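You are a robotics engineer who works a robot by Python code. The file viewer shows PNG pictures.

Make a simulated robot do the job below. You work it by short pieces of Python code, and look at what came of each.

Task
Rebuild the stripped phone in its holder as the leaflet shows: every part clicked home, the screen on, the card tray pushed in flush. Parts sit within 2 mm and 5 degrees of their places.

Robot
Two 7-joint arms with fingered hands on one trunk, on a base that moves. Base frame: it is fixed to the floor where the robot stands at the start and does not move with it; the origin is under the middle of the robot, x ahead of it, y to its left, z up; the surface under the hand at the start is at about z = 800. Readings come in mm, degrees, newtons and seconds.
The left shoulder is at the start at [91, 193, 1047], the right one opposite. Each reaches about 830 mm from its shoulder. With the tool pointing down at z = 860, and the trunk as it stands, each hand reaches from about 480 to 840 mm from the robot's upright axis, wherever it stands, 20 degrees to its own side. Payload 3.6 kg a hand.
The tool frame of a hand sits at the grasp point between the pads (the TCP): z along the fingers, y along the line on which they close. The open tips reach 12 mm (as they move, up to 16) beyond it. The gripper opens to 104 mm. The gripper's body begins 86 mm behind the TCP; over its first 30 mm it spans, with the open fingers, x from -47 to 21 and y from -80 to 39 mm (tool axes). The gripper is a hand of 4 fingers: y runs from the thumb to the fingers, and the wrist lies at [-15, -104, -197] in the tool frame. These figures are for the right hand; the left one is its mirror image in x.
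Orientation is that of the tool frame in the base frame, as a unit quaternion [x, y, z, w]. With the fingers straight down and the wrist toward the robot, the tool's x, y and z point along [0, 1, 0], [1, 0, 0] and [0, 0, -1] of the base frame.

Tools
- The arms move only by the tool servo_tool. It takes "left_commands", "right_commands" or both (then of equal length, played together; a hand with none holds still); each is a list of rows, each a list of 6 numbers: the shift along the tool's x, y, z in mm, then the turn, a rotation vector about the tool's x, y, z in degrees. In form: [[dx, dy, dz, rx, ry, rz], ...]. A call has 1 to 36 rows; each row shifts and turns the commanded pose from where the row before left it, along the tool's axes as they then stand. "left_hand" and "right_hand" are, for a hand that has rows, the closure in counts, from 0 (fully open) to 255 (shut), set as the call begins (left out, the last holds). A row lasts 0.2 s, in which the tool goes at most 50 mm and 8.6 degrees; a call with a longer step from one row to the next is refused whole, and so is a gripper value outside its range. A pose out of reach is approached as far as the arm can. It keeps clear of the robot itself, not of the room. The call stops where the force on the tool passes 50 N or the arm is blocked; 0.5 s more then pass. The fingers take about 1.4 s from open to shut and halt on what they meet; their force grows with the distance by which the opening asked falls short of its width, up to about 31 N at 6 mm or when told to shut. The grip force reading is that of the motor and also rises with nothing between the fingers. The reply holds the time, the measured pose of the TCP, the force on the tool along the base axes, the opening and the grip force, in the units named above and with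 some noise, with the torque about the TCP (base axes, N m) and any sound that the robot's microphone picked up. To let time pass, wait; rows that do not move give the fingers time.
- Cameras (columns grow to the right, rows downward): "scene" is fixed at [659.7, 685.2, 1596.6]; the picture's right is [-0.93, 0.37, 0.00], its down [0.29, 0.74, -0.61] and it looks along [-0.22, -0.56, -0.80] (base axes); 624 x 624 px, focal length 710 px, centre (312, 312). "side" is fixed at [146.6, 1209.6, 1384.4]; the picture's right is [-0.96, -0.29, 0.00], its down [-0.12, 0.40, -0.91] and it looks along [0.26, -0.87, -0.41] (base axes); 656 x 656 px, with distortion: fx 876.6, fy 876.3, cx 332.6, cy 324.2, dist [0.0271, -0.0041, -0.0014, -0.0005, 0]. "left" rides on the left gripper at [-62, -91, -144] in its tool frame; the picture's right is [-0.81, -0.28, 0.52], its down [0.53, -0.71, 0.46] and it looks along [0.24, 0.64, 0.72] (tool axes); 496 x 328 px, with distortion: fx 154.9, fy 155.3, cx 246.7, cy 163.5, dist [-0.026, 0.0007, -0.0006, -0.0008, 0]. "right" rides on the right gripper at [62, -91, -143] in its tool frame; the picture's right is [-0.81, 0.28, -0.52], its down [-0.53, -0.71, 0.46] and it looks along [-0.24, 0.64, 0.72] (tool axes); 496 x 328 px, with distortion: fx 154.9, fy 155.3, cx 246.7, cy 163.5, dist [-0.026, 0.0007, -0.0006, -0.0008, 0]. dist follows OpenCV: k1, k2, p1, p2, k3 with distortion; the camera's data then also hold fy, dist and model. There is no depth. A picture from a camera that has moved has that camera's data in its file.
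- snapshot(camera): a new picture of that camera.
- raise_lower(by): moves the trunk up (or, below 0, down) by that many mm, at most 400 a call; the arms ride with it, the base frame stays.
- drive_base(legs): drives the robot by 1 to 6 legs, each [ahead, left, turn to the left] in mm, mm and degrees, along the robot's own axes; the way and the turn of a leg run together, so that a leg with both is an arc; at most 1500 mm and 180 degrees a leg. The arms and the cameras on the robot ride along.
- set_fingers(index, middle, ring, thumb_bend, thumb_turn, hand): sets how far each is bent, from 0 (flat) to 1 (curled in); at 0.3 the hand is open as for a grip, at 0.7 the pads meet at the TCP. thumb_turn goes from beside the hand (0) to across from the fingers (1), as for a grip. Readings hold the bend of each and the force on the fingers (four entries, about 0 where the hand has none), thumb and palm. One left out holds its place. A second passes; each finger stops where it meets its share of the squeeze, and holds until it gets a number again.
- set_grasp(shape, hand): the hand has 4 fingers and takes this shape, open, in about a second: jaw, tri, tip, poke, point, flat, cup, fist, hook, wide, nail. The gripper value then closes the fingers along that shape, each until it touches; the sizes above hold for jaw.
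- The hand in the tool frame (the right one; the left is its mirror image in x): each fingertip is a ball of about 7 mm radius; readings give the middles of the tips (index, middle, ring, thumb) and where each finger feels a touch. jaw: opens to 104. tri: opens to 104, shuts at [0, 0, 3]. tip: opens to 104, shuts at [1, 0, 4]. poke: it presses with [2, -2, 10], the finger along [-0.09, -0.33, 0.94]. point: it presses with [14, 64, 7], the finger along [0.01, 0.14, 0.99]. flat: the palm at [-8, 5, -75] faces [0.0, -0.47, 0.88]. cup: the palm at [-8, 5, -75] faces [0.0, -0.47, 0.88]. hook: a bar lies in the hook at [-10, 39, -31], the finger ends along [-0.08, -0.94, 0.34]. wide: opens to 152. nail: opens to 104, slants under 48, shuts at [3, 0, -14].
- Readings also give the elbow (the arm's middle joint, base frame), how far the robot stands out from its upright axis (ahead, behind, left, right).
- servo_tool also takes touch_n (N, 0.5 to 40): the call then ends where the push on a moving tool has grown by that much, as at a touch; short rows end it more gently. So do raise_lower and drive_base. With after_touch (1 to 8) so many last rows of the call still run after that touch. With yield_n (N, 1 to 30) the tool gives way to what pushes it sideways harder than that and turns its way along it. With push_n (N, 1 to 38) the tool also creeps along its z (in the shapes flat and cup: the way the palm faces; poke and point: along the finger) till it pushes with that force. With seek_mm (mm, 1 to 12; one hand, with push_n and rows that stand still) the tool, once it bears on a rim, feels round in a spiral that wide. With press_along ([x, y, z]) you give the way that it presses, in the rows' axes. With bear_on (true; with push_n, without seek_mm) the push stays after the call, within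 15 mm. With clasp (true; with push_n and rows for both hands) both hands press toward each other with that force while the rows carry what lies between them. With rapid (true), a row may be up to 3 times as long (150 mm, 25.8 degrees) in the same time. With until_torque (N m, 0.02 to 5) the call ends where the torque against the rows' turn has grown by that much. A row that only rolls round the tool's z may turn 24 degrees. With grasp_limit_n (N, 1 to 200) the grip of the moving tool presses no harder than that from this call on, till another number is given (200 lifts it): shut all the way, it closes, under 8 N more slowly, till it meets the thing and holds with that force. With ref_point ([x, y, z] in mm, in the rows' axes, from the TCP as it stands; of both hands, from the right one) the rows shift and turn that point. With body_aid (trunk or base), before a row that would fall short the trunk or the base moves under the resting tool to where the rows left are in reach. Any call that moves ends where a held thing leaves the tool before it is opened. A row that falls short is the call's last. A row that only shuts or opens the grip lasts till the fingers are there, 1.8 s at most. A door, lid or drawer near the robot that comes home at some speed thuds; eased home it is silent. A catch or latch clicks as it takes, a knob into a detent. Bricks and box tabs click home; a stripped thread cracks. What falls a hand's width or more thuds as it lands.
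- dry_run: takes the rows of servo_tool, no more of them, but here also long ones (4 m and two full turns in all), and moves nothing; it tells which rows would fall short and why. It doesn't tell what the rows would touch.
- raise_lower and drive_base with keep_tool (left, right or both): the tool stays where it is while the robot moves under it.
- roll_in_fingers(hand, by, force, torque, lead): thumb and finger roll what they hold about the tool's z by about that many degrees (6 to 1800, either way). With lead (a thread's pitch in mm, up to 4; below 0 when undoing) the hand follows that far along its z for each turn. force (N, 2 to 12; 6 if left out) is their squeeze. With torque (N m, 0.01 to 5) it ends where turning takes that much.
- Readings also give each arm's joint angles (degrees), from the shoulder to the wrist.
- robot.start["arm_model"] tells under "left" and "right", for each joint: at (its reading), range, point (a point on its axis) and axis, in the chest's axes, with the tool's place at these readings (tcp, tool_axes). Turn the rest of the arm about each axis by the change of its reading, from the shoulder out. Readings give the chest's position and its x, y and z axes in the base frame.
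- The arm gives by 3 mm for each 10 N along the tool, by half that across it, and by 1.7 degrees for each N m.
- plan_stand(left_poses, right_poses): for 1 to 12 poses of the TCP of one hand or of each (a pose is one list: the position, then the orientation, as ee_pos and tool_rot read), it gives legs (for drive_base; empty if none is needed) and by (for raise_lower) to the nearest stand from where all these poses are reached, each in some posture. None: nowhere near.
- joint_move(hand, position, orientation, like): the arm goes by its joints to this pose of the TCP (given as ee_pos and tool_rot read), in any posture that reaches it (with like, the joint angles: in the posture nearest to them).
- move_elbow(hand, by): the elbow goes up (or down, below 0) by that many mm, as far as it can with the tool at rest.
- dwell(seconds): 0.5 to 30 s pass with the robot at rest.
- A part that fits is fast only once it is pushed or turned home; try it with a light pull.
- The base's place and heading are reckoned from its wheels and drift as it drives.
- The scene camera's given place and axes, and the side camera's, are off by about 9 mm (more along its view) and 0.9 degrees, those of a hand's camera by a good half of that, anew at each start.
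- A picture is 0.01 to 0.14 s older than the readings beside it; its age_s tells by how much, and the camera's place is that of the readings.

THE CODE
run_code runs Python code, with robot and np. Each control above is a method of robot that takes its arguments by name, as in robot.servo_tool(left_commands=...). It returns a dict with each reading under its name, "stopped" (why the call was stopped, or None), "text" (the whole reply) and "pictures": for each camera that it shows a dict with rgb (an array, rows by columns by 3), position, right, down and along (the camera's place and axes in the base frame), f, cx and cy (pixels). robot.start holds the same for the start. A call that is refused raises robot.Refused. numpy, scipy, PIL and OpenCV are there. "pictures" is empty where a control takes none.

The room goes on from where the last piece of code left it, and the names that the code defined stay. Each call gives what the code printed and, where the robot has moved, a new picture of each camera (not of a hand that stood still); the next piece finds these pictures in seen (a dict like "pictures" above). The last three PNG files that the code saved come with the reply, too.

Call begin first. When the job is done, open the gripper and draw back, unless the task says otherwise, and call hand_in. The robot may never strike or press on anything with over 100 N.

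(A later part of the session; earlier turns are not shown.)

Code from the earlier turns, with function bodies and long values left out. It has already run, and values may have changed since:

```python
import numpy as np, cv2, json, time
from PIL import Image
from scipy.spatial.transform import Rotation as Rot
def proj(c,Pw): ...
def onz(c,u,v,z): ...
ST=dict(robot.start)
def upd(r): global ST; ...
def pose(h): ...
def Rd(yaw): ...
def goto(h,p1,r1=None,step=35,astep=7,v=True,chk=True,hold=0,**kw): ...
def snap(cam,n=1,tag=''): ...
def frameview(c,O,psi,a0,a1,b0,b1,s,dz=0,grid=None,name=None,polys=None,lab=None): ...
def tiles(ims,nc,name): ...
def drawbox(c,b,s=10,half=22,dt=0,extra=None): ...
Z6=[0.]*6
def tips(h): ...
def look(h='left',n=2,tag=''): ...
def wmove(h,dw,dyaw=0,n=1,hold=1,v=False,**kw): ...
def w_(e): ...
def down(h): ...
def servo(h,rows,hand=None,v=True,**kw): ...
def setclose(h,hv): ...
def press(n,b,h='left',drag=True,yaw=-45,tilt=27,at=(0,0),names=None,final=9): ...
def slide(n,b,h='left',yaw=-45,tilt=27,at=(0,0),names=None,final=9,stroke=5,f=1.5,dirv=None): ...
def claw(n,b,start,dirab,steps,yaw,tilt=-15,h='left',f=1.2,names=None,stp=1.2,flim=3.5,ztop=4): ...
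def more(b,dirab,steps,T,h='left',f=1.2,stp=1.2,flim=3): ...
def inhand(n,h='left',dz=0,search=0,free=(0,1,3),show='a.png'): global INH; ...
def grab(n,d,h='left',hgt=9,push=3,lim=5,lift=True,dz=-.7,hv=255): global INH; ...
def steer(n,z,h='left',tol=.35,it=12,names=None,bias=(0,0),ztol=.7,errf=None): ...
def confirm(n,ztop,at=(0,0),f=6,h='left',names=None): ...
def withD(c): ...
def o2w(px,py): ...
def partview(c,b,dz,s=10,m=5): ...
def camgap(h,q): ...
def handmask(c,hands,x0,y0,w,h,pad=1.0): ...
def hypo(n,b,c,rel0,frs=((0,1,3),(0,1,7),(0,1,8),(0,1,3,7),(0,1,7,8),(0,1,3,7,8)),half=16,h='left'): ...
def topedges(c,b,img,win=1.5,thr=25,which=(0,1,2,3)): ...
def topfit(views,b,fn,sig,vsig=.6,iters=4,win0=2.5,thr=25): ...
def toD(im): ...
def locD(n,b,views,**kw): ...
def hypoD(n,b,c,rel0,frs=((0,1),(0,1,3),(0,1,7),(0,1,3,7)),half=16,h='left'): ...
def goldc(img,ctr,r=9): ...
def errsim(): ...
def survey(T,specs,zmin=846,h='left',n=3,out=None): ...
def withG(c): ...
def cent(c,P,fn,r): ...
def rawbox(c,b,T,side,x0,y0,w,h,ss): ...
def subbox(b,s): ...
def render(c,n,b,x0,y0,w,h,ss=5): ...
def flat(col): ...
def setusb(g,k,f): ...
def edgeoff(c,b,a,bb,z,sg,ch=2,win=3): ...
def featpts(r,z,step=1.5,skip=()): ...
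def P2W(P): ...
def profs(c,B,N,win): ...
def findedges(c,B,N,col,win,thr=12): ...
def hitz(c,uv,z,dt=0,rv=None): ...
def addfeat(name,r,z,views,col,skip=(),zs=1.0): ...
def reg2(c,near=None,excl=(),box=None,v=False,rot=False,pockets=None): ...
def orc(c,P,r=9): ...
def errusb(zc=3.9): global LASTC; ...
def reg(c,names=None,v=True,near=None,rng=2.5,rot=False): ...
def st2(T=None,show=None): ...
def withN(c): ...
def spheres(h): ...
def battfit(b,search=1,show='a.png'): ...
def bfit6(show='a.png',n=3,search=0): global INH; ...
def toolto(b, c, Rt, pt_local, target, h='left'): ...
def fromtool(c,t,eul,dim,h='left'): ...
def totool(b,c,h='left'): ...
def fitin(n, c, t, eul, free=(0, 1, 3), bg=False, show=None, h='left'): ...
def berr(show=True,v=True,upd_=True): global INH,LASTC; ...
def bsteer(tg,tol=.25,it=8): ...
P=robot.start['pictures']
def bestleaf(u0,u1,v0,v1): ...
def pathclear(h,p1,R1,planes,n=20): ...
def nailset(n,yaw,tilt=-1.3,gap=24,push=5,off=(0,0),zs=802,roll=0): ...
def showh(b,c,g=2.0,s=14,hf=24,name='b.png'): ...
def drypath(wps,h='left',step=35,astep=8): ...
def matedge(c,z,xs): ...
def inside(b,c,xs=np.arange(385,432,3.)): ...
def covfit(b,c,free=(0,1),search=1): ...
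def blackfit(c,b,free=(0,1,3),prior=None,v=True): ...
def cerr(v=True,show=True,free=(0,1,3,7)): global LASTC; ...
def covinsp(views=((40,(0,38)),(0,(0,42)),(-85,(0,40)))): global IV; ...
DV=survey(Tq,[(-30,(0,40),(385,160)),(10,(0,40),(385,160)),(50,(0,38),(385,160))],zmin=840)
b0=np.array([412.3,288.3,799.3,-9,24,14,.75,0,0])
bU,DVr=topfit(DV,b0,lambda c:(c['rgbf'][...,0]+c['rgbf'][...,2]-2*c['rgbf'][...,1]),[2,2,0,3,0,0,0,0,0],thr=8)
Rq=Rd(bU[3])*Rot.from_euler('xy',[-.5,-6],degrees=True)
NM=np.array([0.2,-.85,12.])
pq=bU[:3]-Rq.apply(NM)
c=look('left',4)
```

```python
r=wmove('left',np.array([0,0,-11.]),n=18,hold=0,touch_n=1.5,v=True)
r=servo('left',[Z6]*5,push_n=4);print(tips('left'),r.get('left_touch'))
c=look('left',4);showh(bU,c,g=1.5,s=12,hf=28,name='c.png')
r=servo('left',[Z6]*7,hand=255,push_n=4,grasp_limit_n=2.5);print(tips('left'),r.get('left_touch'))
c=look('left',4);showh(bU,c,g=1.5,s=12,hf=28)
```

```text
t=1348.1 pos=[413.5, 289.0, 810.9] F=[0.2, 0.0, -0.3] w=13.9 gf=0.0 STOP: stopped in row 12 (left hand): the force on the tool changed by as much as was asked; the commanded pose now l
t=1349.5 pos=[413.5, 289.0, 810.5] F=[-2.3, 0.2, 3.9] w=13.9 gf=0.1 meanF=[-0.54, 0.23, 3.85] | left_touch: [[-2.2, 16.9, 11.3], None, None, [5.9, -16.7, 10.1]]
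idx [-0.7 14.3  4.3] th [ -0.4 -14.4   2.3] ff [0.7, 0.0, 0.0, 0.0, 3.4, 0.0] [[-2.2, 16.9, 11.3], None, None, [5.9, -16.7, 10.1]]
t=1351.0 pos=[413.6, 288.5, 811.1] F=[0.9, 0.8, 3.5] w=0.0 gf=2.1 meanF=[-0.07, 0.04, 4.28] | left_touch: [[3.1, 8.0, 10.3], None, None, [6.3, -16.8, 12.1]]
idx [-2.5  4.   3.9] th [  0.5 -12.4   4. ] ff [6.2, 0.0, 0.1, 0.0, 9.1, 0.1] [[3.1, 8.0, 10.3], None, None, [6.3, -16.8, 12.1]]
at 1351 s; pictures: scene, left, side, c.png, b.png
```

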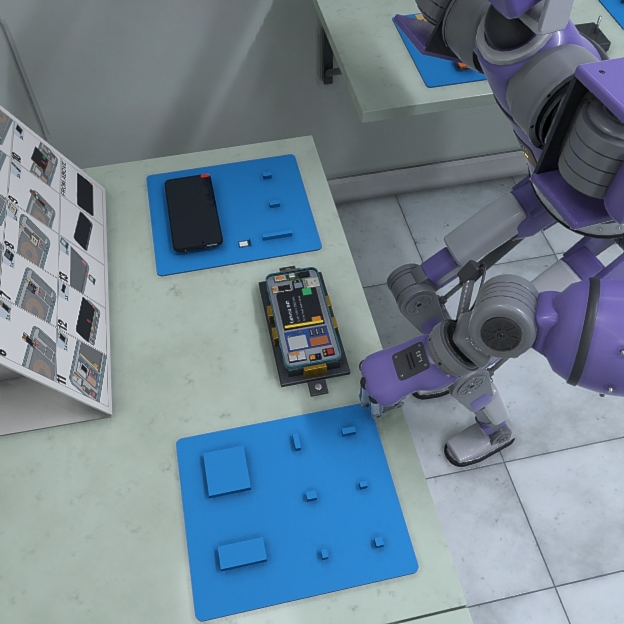

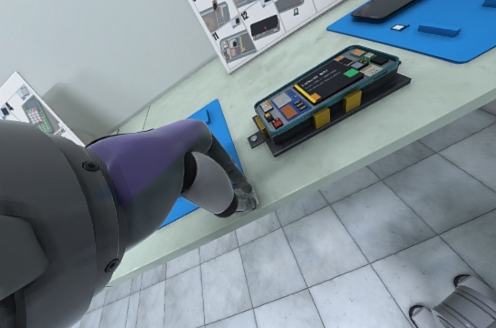

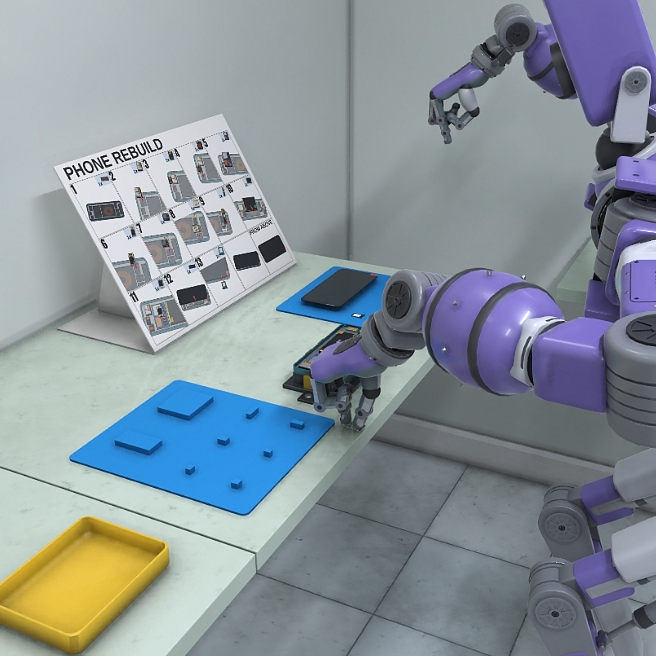

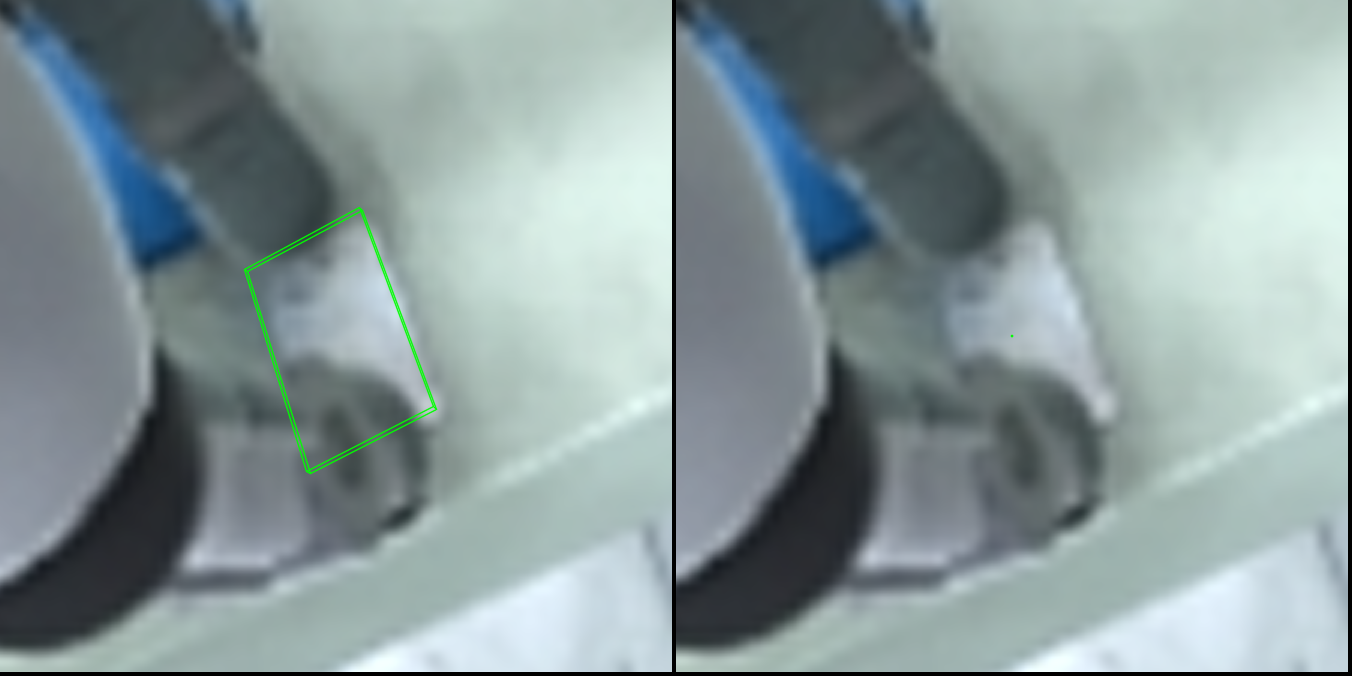

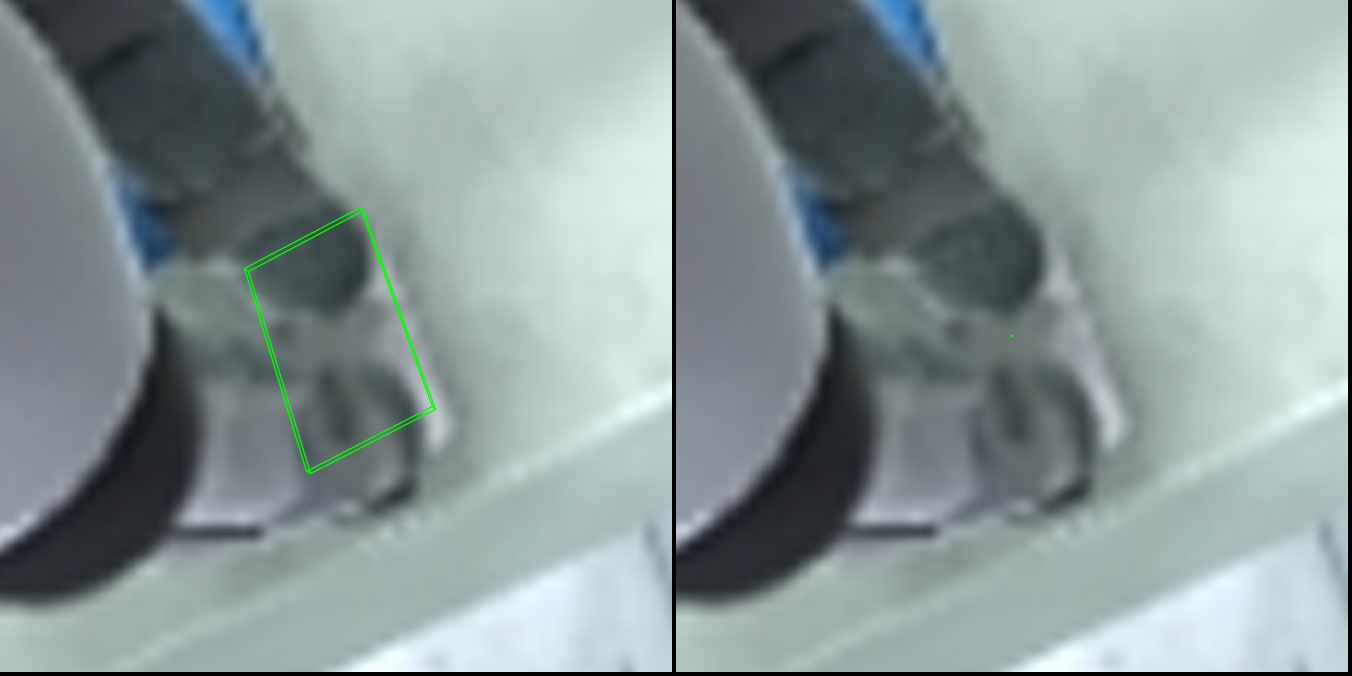

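```python
r=wmove('left',w_([1.5,0,4.5]),n=3,hold=3,v=True);print(tips('left'),r.get('left_touch'))
c=look('left',4);showh(bU,c,g=1.5,s=12,hf=28)
```

```text
t=1352.3 pos=[415.9, 288.5, 815.4] F=[0.7, 0.4, 0.0] w=0.0 gf=2.6 meanF=[0.03, -0.02, -0.34] | left_touch: [[2.4, 7.2, 10.4], None, None, [5.7, -17.3, 11.8]]
idx [-2.1  3.1  4.3] th [  0.3 -14.4   3.9] ff [4.9, 0.0, 0.0, 0.0, 4.9, 0.0] [[2.4, 7.2, 10.4], None, None, [5.7, -17.3, 11.8]]
at 1352 s; pictures: scene, side, b.png
```

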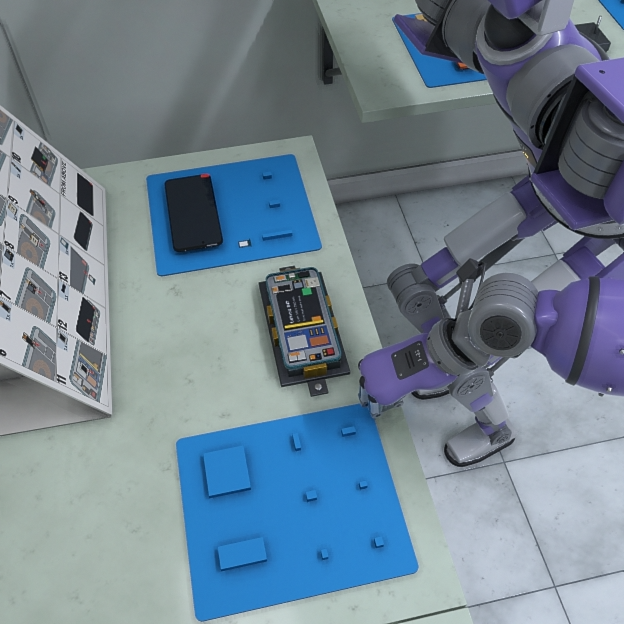

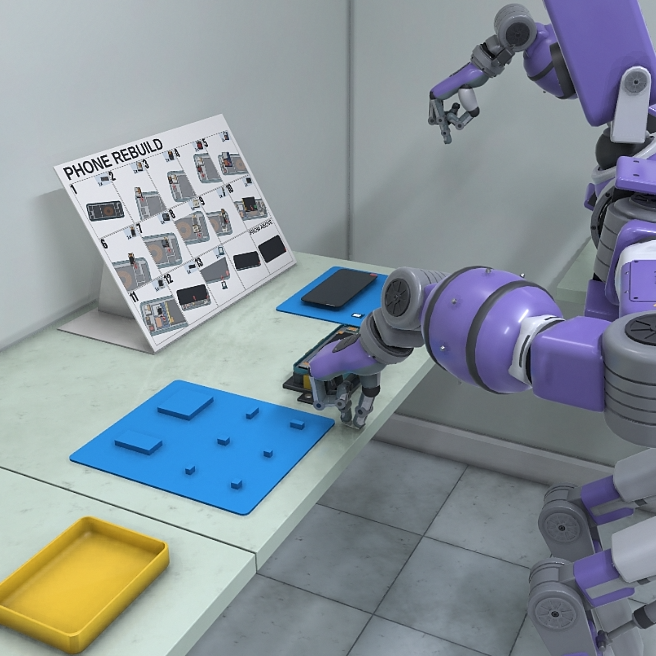

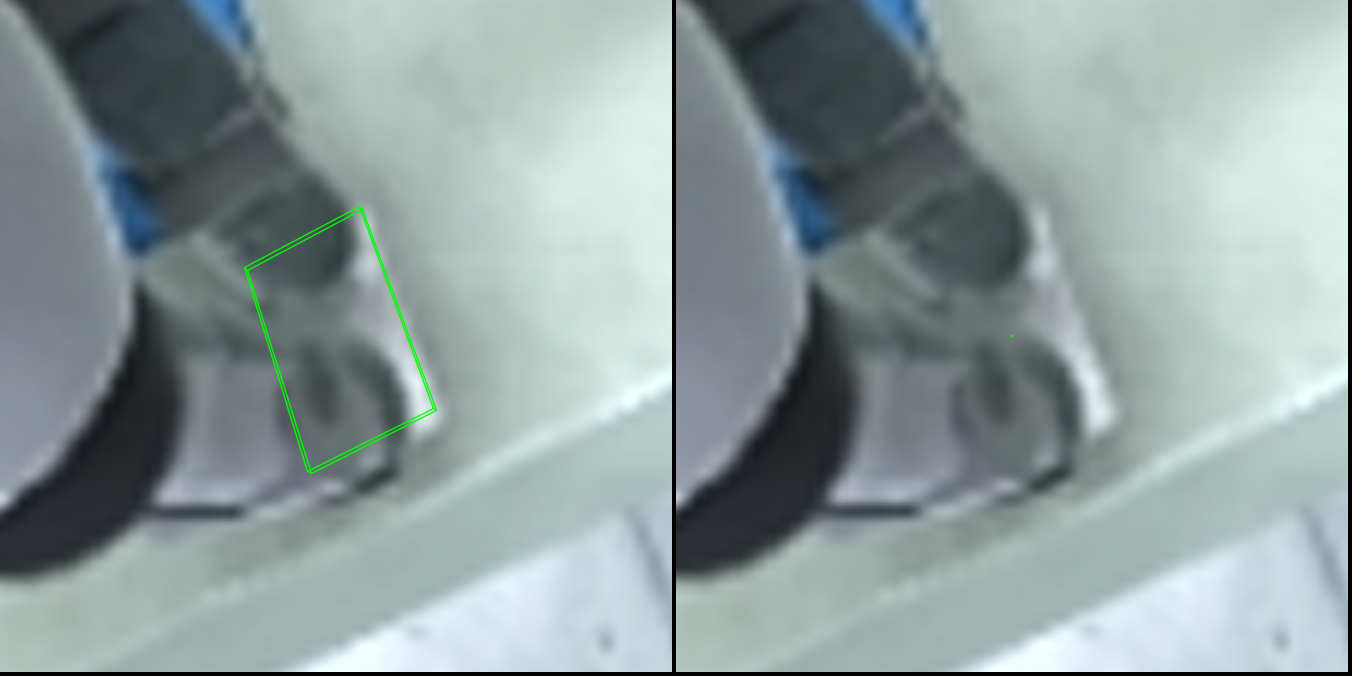

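```python
r=wmove('left',np.array([8,4,4.]),n=2,hold=0,v=True)
if not r['stopped']: r=goto('left',[440,330,820],step=8,hold=0)
if not r['stopped']: r=goto('left',[466,352,820],step=8,hold=4)
print(tips('left'),r.get('left_touch'))
c=look('left',4);p,R=pose('left');bh=np.r_[c['tcp']+R.apply([-.3,-5,11.6]),bU[3:]]
showh(bh,c,g=1.5,s=12,hf=28)
```

```text
t=1353.2 pos=[423.2, 292.2, 819.3] F=[-0.3, 0.6, 0.4] w=0.0 gf=2.6 | left_touch: [[2.9, 6.8, 9.2], None, None, [5.1, -17.6, 11.4]]
t=1354.8 pos=[440.7, 330.0, 821.0] F=[0.3, 0.0, 0.8] w=0.0 gf=2.8 | left_touch: [[3.6, 6.5, 10.0], None, None, [6.2, -17.3, 12.0]]
t=1356.6 pos=[465.6, 351.7, 819.1] F=[0.4, 0.3, 0.4] w=0.0 gf=2.2 meanF=[0.25, 0.04, -0.13] | left_touch: [[3.0, 6.2, 10.3], None, None, [5.8, -16.9, 12.5]]
idx [-2.1  3.1  4.3] th [  1.2 -15.4   3.8] ff [4.9, 0.0, 0.0, 0.0, 5.0, 0.0] [[3.0, 6.2, 10.3], None, None, [5.8, -16.9, 12.5]]
at 1357 s; pictures: scene, left, side, b.png
```

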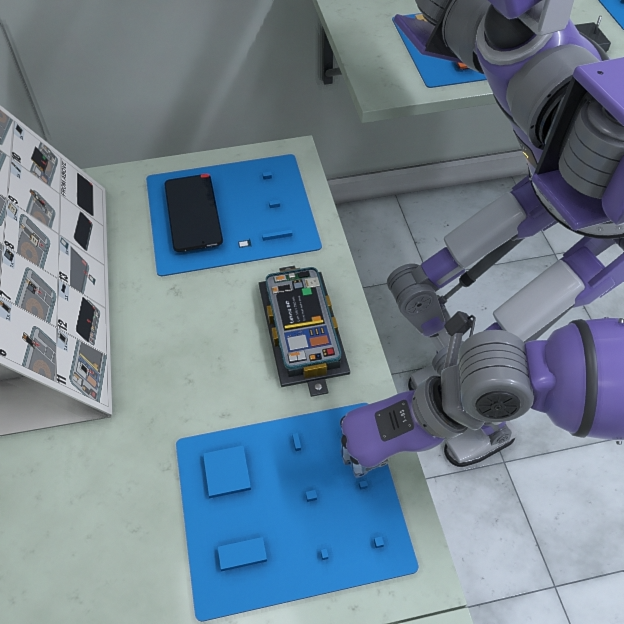

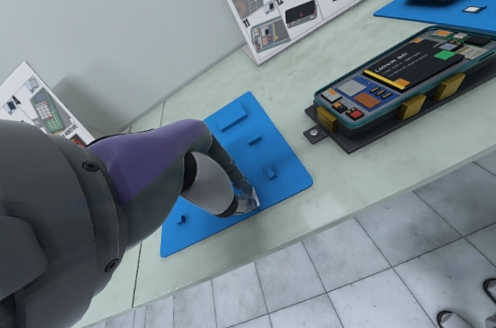

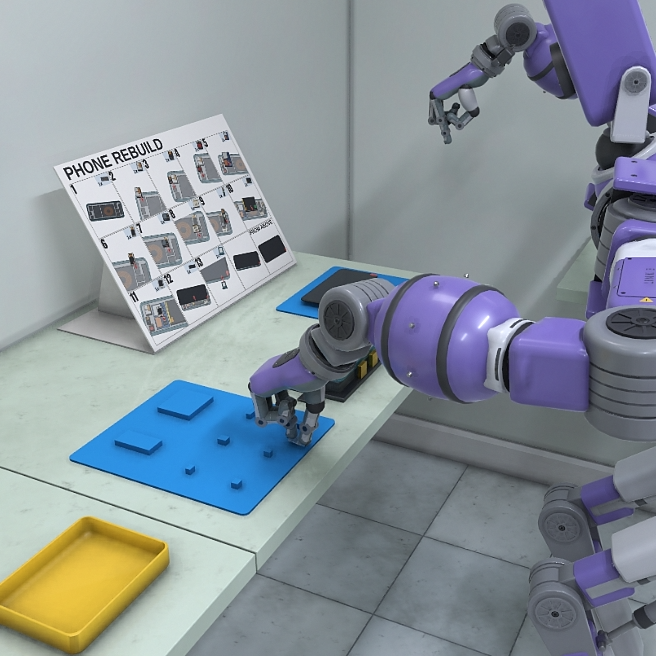

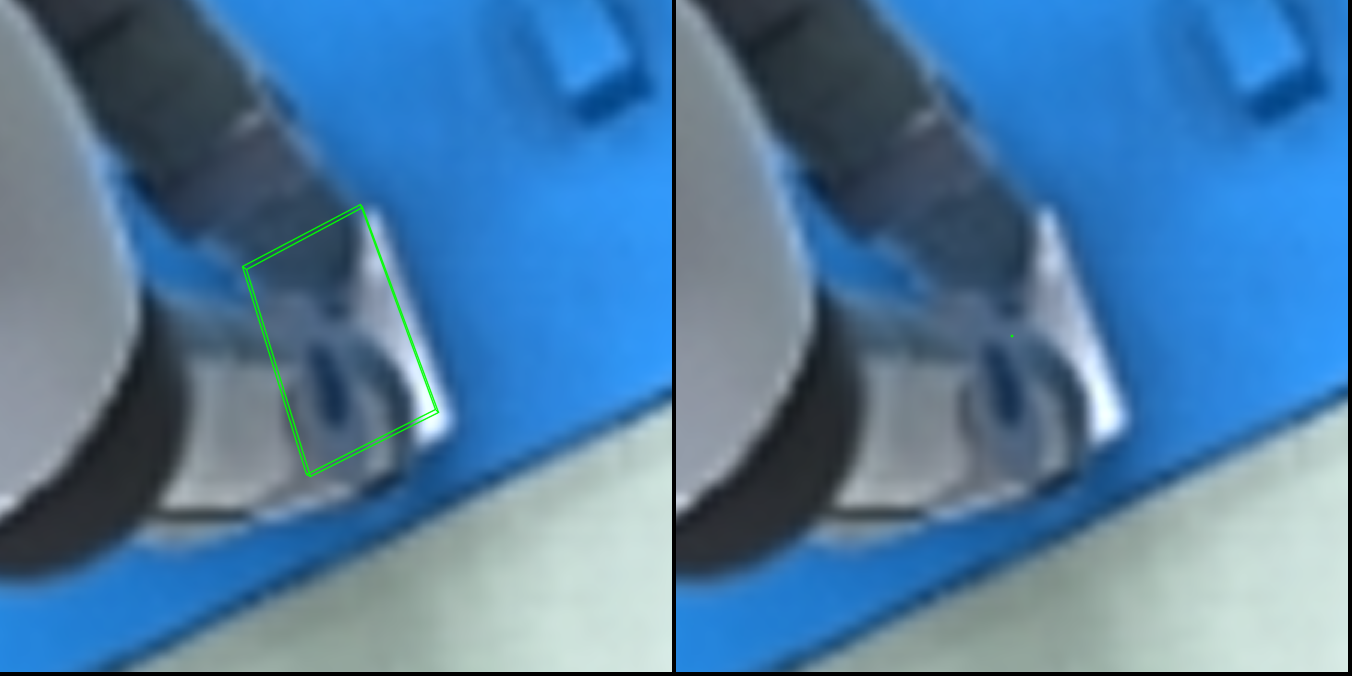

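```python
Rf=Rd(-99)*Rot.from_euler('y',62,degrees=True)
print(drypath([([500,352,832],Rd(-9)),([500,352,832],Rd(-99)),([492,356,832],Rf),([492,356,813],Rf),([478,358,813],Rf)]))
r=goto('left',[500,352,832],Rd(-9),step=10,v=False)
r=goto('left',[500,352,832],Rd(-99),astep=5);print(ST['left_joint angles'],ST['left_elbow'])
if not r['stopped']:
    r=goto('left',[492,356,830],Rf,astep=4,hold=2);print(ST['left_joint angles'],ST['left_elbow'])
print(tips('left'),r.get('left_touch'))
c=look('left',4);p,R=pose('left');bh=np.r_[c['tcp']+R.apply([-.3,-5,11.6]),-99,24,14,.75,0,-68]
showh(bh,c,g=1.5,s=12,hf=28)
uv=proj(seen['side'],bh[:3]);cs_=snap('side',3);Image.fromarray(cv2.resize(cs_['rgb'][int(uv[1])-50:int(uv[1])+40,int(uv[0])-50:int(uv[0])+70],None,fx=8,fy=8,interpolation=cv2.INTER_CUBIC)).save('c.png')
```

```text
(24, 'every row is in reach\nleft fingertips at the last pose, as now bent (base frame): [[479.0, 355.0, 809.0], [437.0, 369.0, 845.0], [439.0, 371.0, 863.0], [484.0, 373.0, 812.0]]')
t=1362.0 pos=[499.9, 351.2, 831.5] F=[-1.2, -0.1, 0.0] w=0.0 gf=2.4 | left_touch: [[3.0, 6.9, 10.8], None, None, [6.3, -16.9, 12.7]]
[126.6, 66.5, -94.5, 75.2, 128.5, -87.6, -92.5] [244.2, 470.3, 1046.1]
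t=1366.5 pos=[492.1, 357.3, 829.9] F=[0.1, -0.2, 0.4] w=0.0 gf=2.6 meanF=[-0.04, 0.2, -0.05] | left_touch: [[2.4, 7.4, 9.8], None, None, [6.2, -17.4, 12.2]]
[119.5, 98.5, -104.3, 107.8, 163.6, -36.9, -165.8] [72.7, 502.9, 1034.6]
idx [-2.1  3.1  4.3] th [  1.2 -15.4   3.8] ff [4.9, 0.0, 0.0, 0.0, 4.8, 0.1] [[2.4, 7.4, 9.8], None, None, [6.2, -17.4, 12.2]]
at 1367 s; pictures: scene, left, side, b.png, c.png
```

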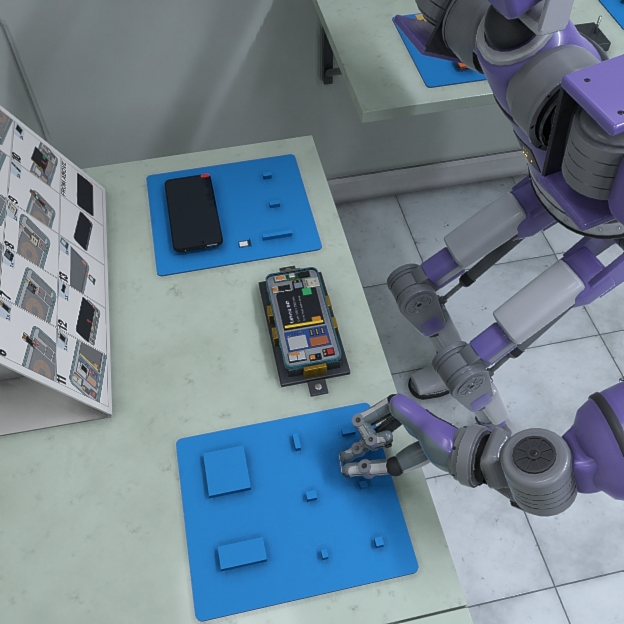

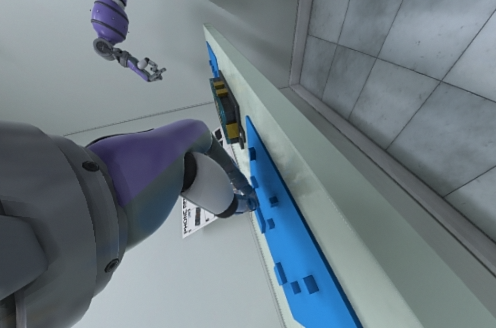

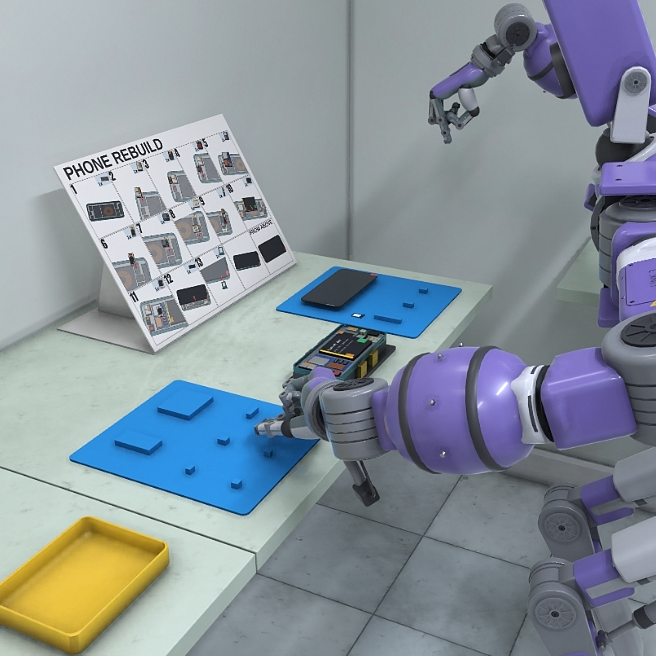

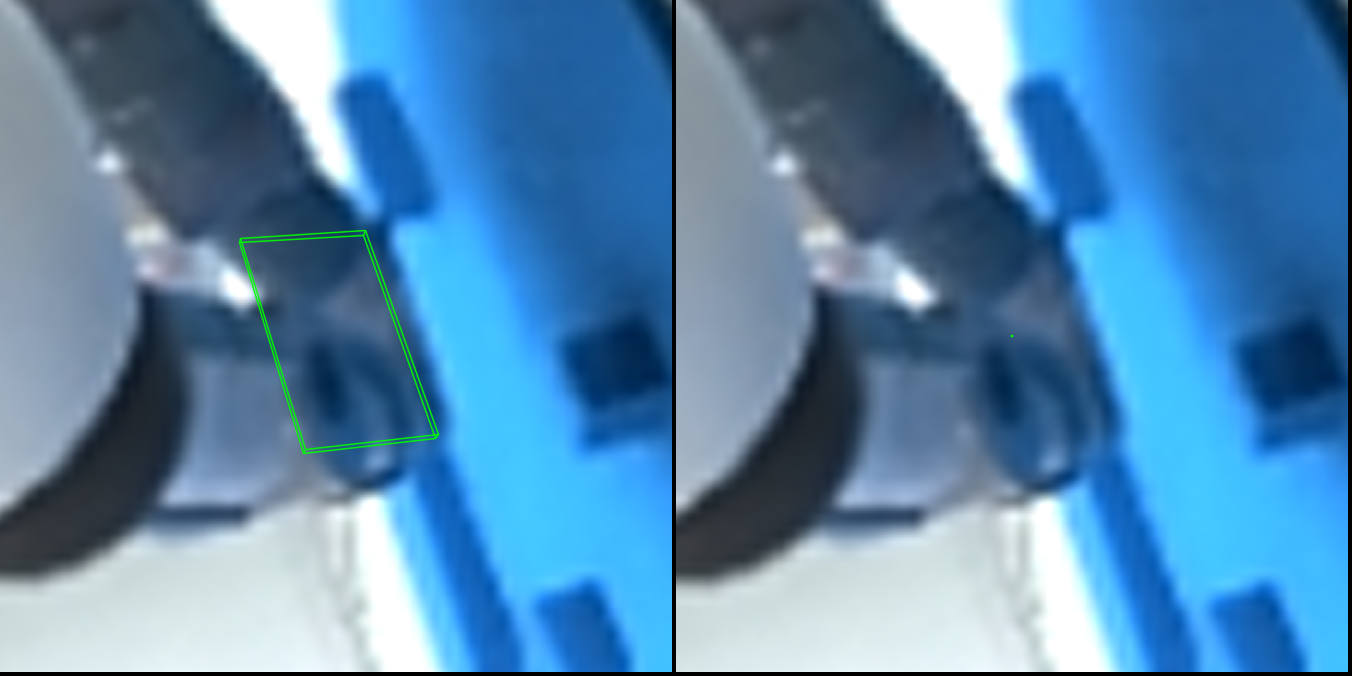

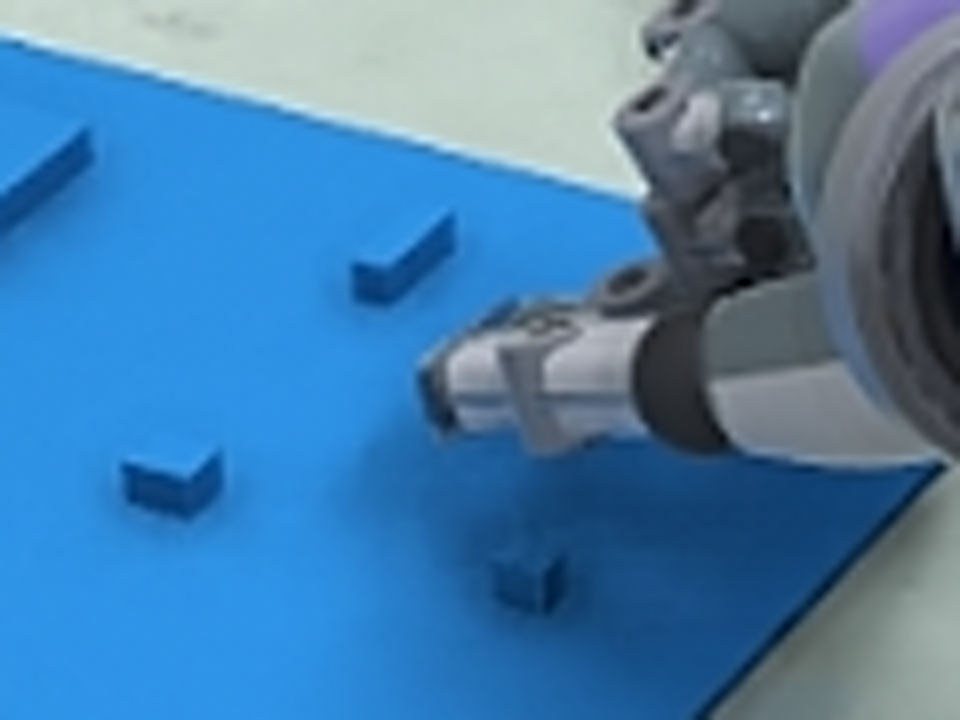

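```python
def sidecrop(Pw,s=10,hw=(36,45),n=4,cam='side'):
    c=snap(cam,n);uv=proj(seen[cam] if cam in seen else P[cam],np.array(Pw,float));x,y=int(uv[0]),int(uv[1])
    return cv2.resize(c['rgb'][y-hw[0]:y+hw[0],x-hw[1]:x+hw[1]],None,fx=s,fy=s,interpolation=cv2.INTER_CUBIC)
def flipview():
    c=look('left',4);p,R=pose('left');T=c['tcp']+R.apply([-.3,-5,11.6]);cc=dict(c);cc['rgb']=np.clip(c['rgbf']*1.5,0,255).astype(np.uint8)
    print(tips('left'),ST.get('left_touch'),p.round(1),ST['left_wrist_force'])
    return [drawbox(cc,np.r_[T,0,1e-3,1e-3,1e-3,0,0],12,25),sidecrop(T,10,(30,30)),sidecrop(T,10,(30,30),cam='scene')]
goto('left',[489,353,820],Rf,step=4,v=False)
r=wmove('left',np.array([0,0,-10.]),n=20,hold=0,touch_n=.8,v=True)
tiles(flipview(),3,'a.png')
```

```text
t=1369.9 pos=[489.1, 352.0, 815.2] F=[0.4, 0.9, 1.2] w=0.0 gf=2.3 STOP: stopped in row 6 (left hand): the force on the tool changed by as much as was asked; the commanded pose now li | left_touch: [[3.4, 7.2, 9.9], None, None, [6.8, -17.8, 11.9]]
idx [-2.1  3.1  4.3] th [  1.4 -15.    3.9] ff [4.7, 0.0, 0.0, 0.1, 4.8, 0.0] [[3.4, 7.2, 9.9], None, None, [6.8, -17.8, 11.9]] [489.1 352.  815.2] [0.4, 0.9, 1.2]
at 1370 s; pictures: scene, left, side, a.png
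```

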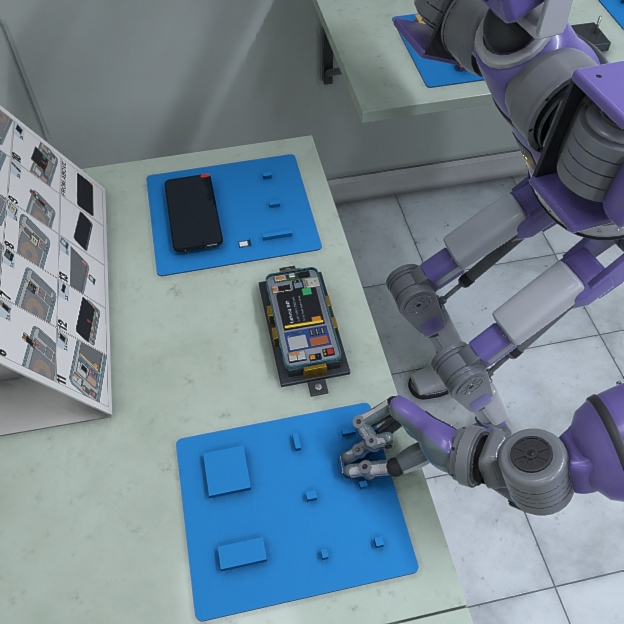

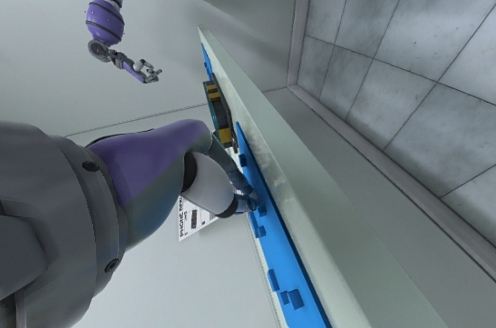

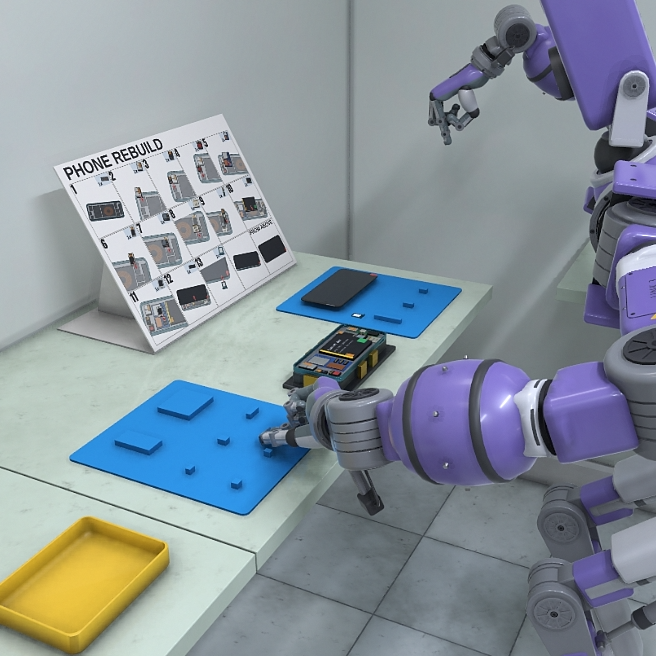

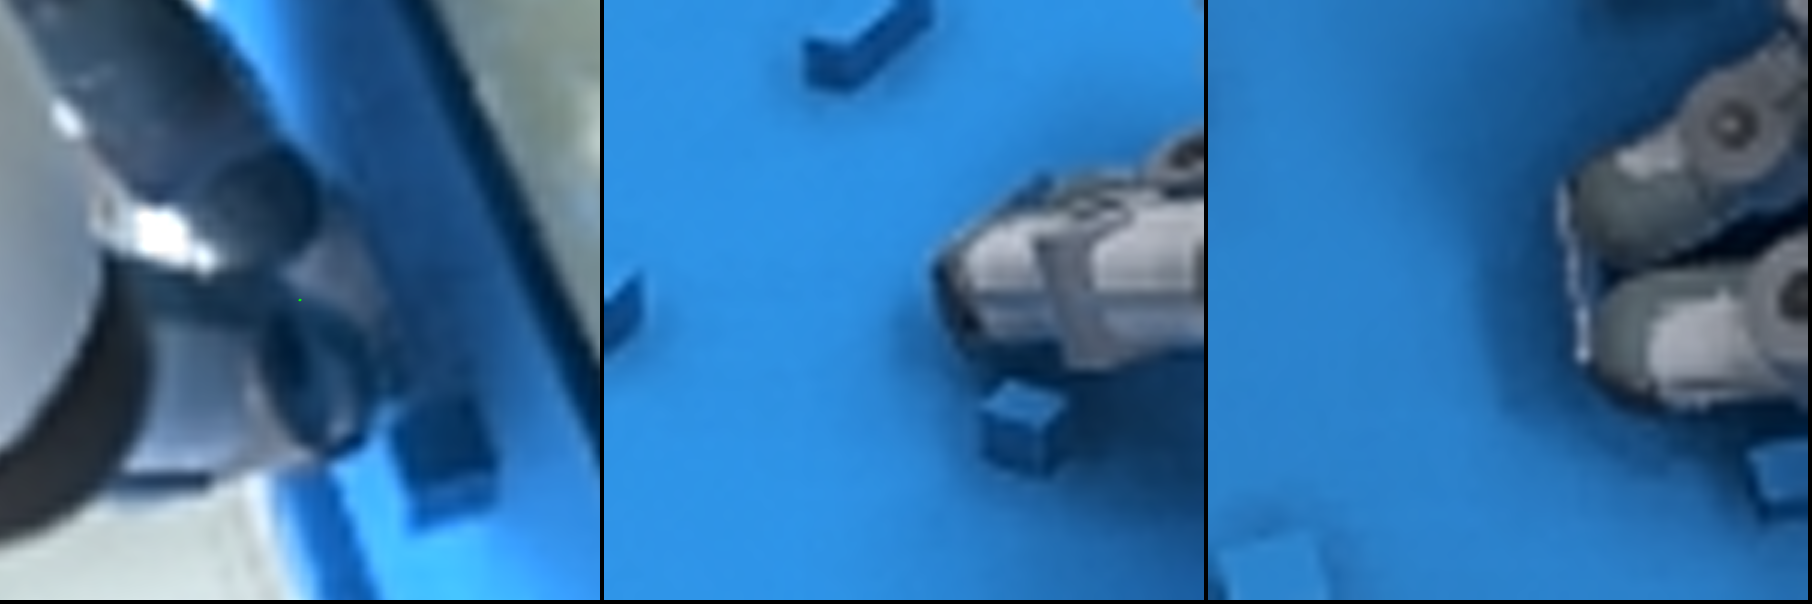

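```python
r=servo('left',[Z6]*4,push_n=1,press_along=down('left'));ims=flipview()
r=wmove('left',w_([-6,0,0]),n=8,hold=1,push_n=1,press_along=down('left'),v=True);ims+=flipview()
tiles(ims,3,'a.png')
```

```text
t=1370.8 pos=[489.0, 352.0, 815.3] F=[0.1, -0.5, 0.8] w=0.0 gf=2.4 meanF=[-0.03, 0.12, 0.49] | left_touch: [[2.9, 7.4, 10.0], None, None, [6.3, -17.1, 11.3]]
idx [-2.1  3.1  4.3] th [  1.4 -15.    3.9] ff [4.7, 0.0, 0.0, 0.1, 4.7, 0.0] [[2.9, 7.4, 10.0], None, None, [6.3, -17.1, 11.3]] [489.  352.  815.3] [0.1, -0.5, 0.8]
t=1373.1 pos=[482.6, 353.4, 814.4] F=[0.2, 0.3, 0.5] w=0.0 gf=2.4
idx [-2.1  3.1  4.3] th [ 0.9 -8.6  4.4] ff [0.1, 0.1, 0.1, 0.0, 0.1, 0.0] None [482.6 353.4 814.4] [0.2, 0.3, 0.5]
at 1374 s; pictures: scene, left, side, a.png
```

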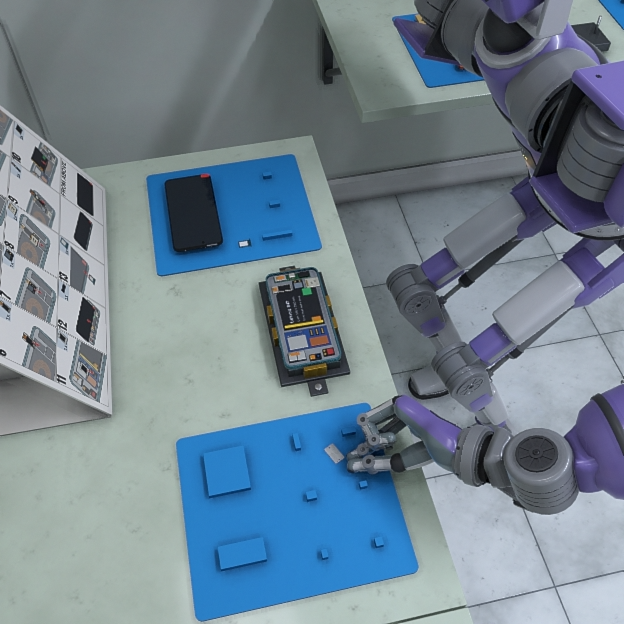

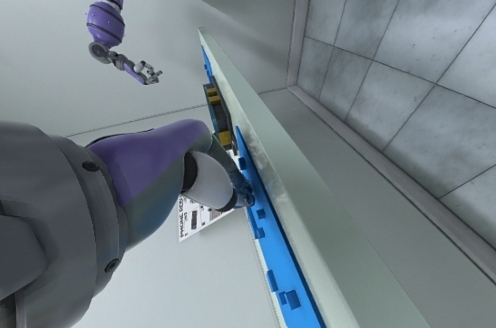

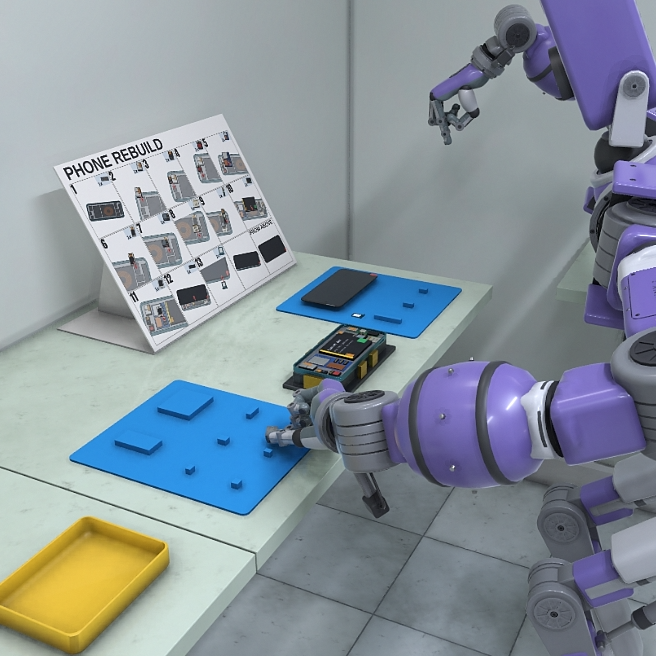

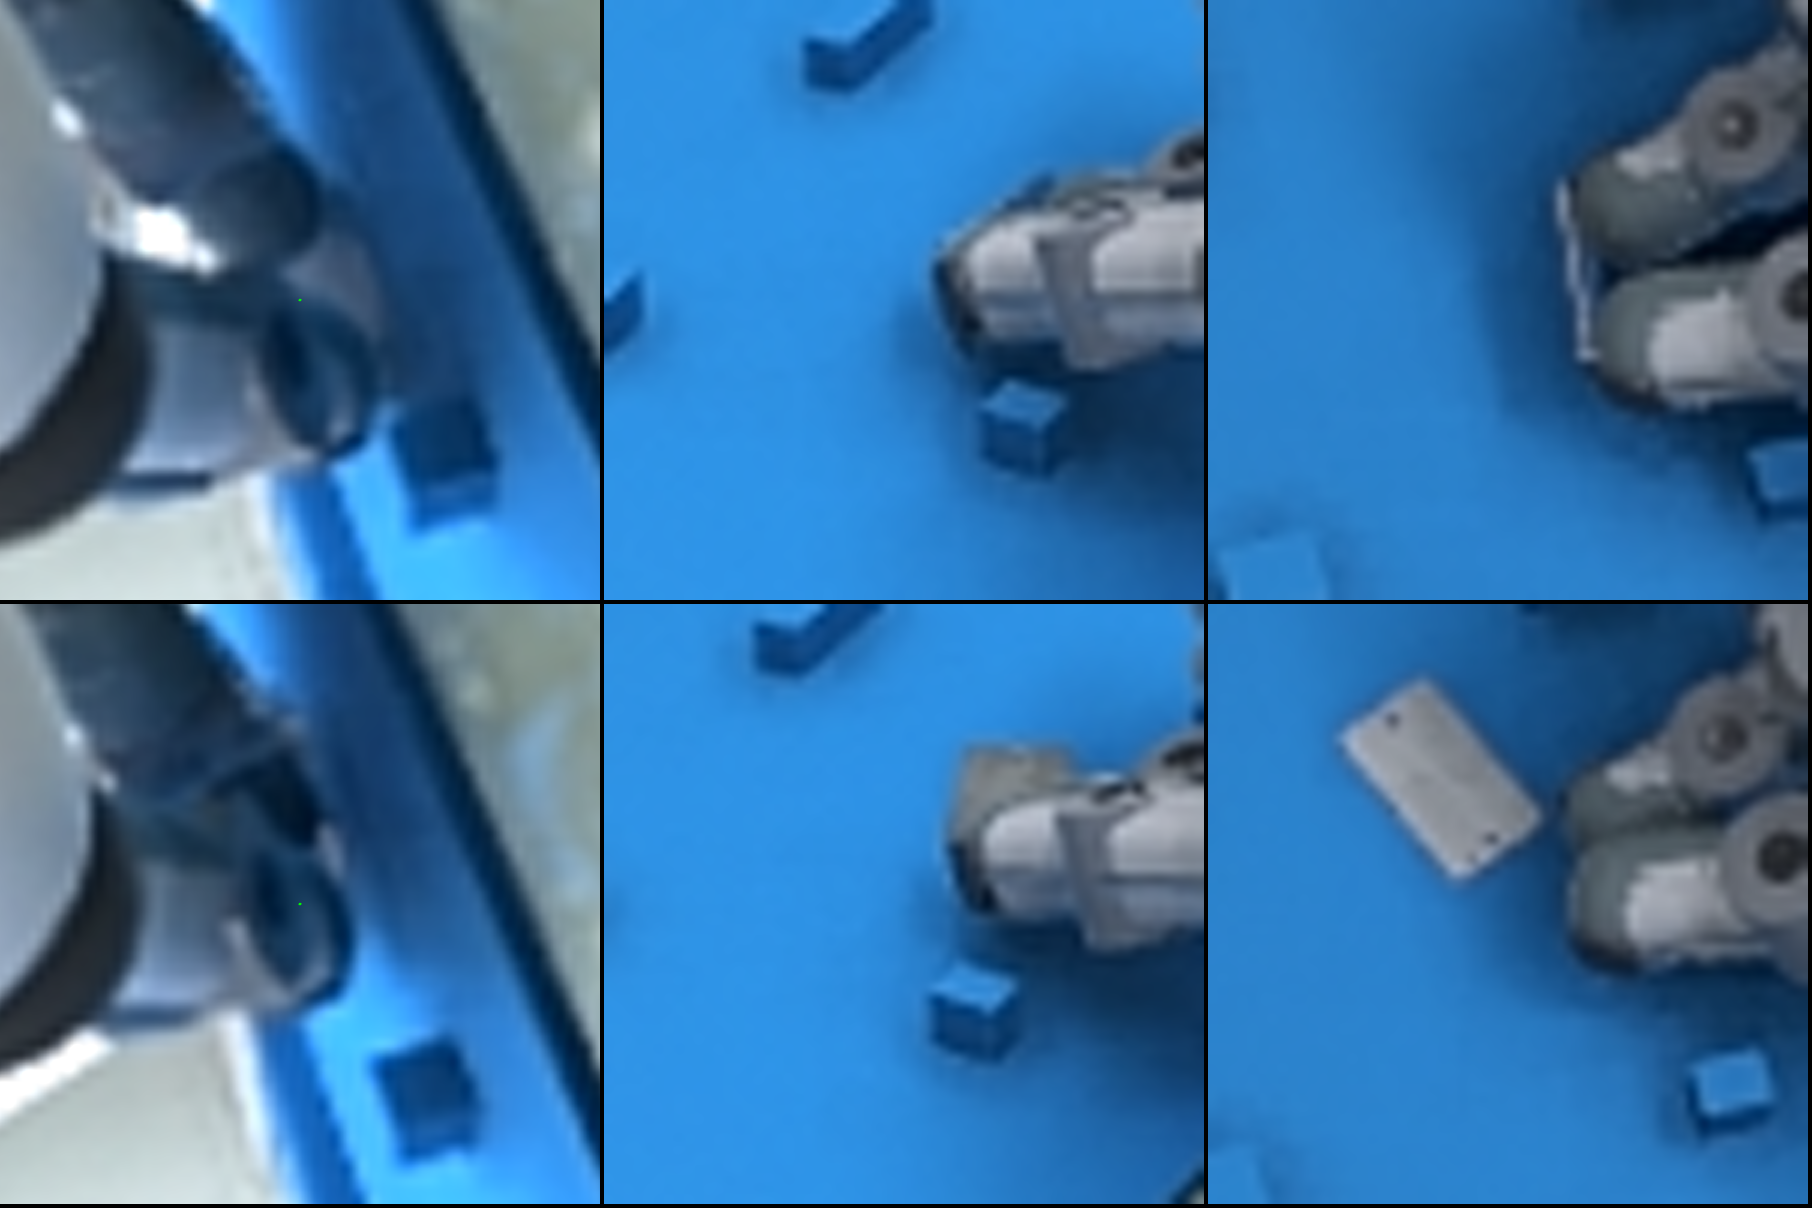

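```python
wmove('left',np.array([0,0,30.]),n=3)
goto('left',[500,352,865],Rd(-99),astep=6,v=False);goto('left',[540,360,870],Rd(-60),v=False)
Tq=onz(seen['scene'],333,453,802.5)+[6,-.6,0];print(Tq)
DV=survey(Tq,[(-70,(0,40),(385,160)),(-15,(0,40),(385,160)),(40,(0,38),(385,160))],zmin=838)
tiles([frameview(c,[0,0,802.7],0,round(Tq[0])-60,round(Tq[0])+60,round(Tq[1])-60,round(Tq[1])+60,5,grid=10) for c in DV],3,'a.png')
```

```text
[500.31 333.13 802.5 ]
-70 (0, 40) [610. 322. 864.] [-57.  28. 127.] 144 95.0 [130.  76. -98. 104.  92. -33. -57.]
-15 (0, 40) [572. 417. 864.] [-52. -26. 129.] 144 95.0 [128.  75. -96. 113.  39. -67.  21.]
40 (0, 38) [471. 441. 863.] [-13. -59. 133.] 147 95.0 [ 132.   68.  -99.  113.   46. -112.   63.]
at 1387 s; pictures: scene, left, side, a.png
```

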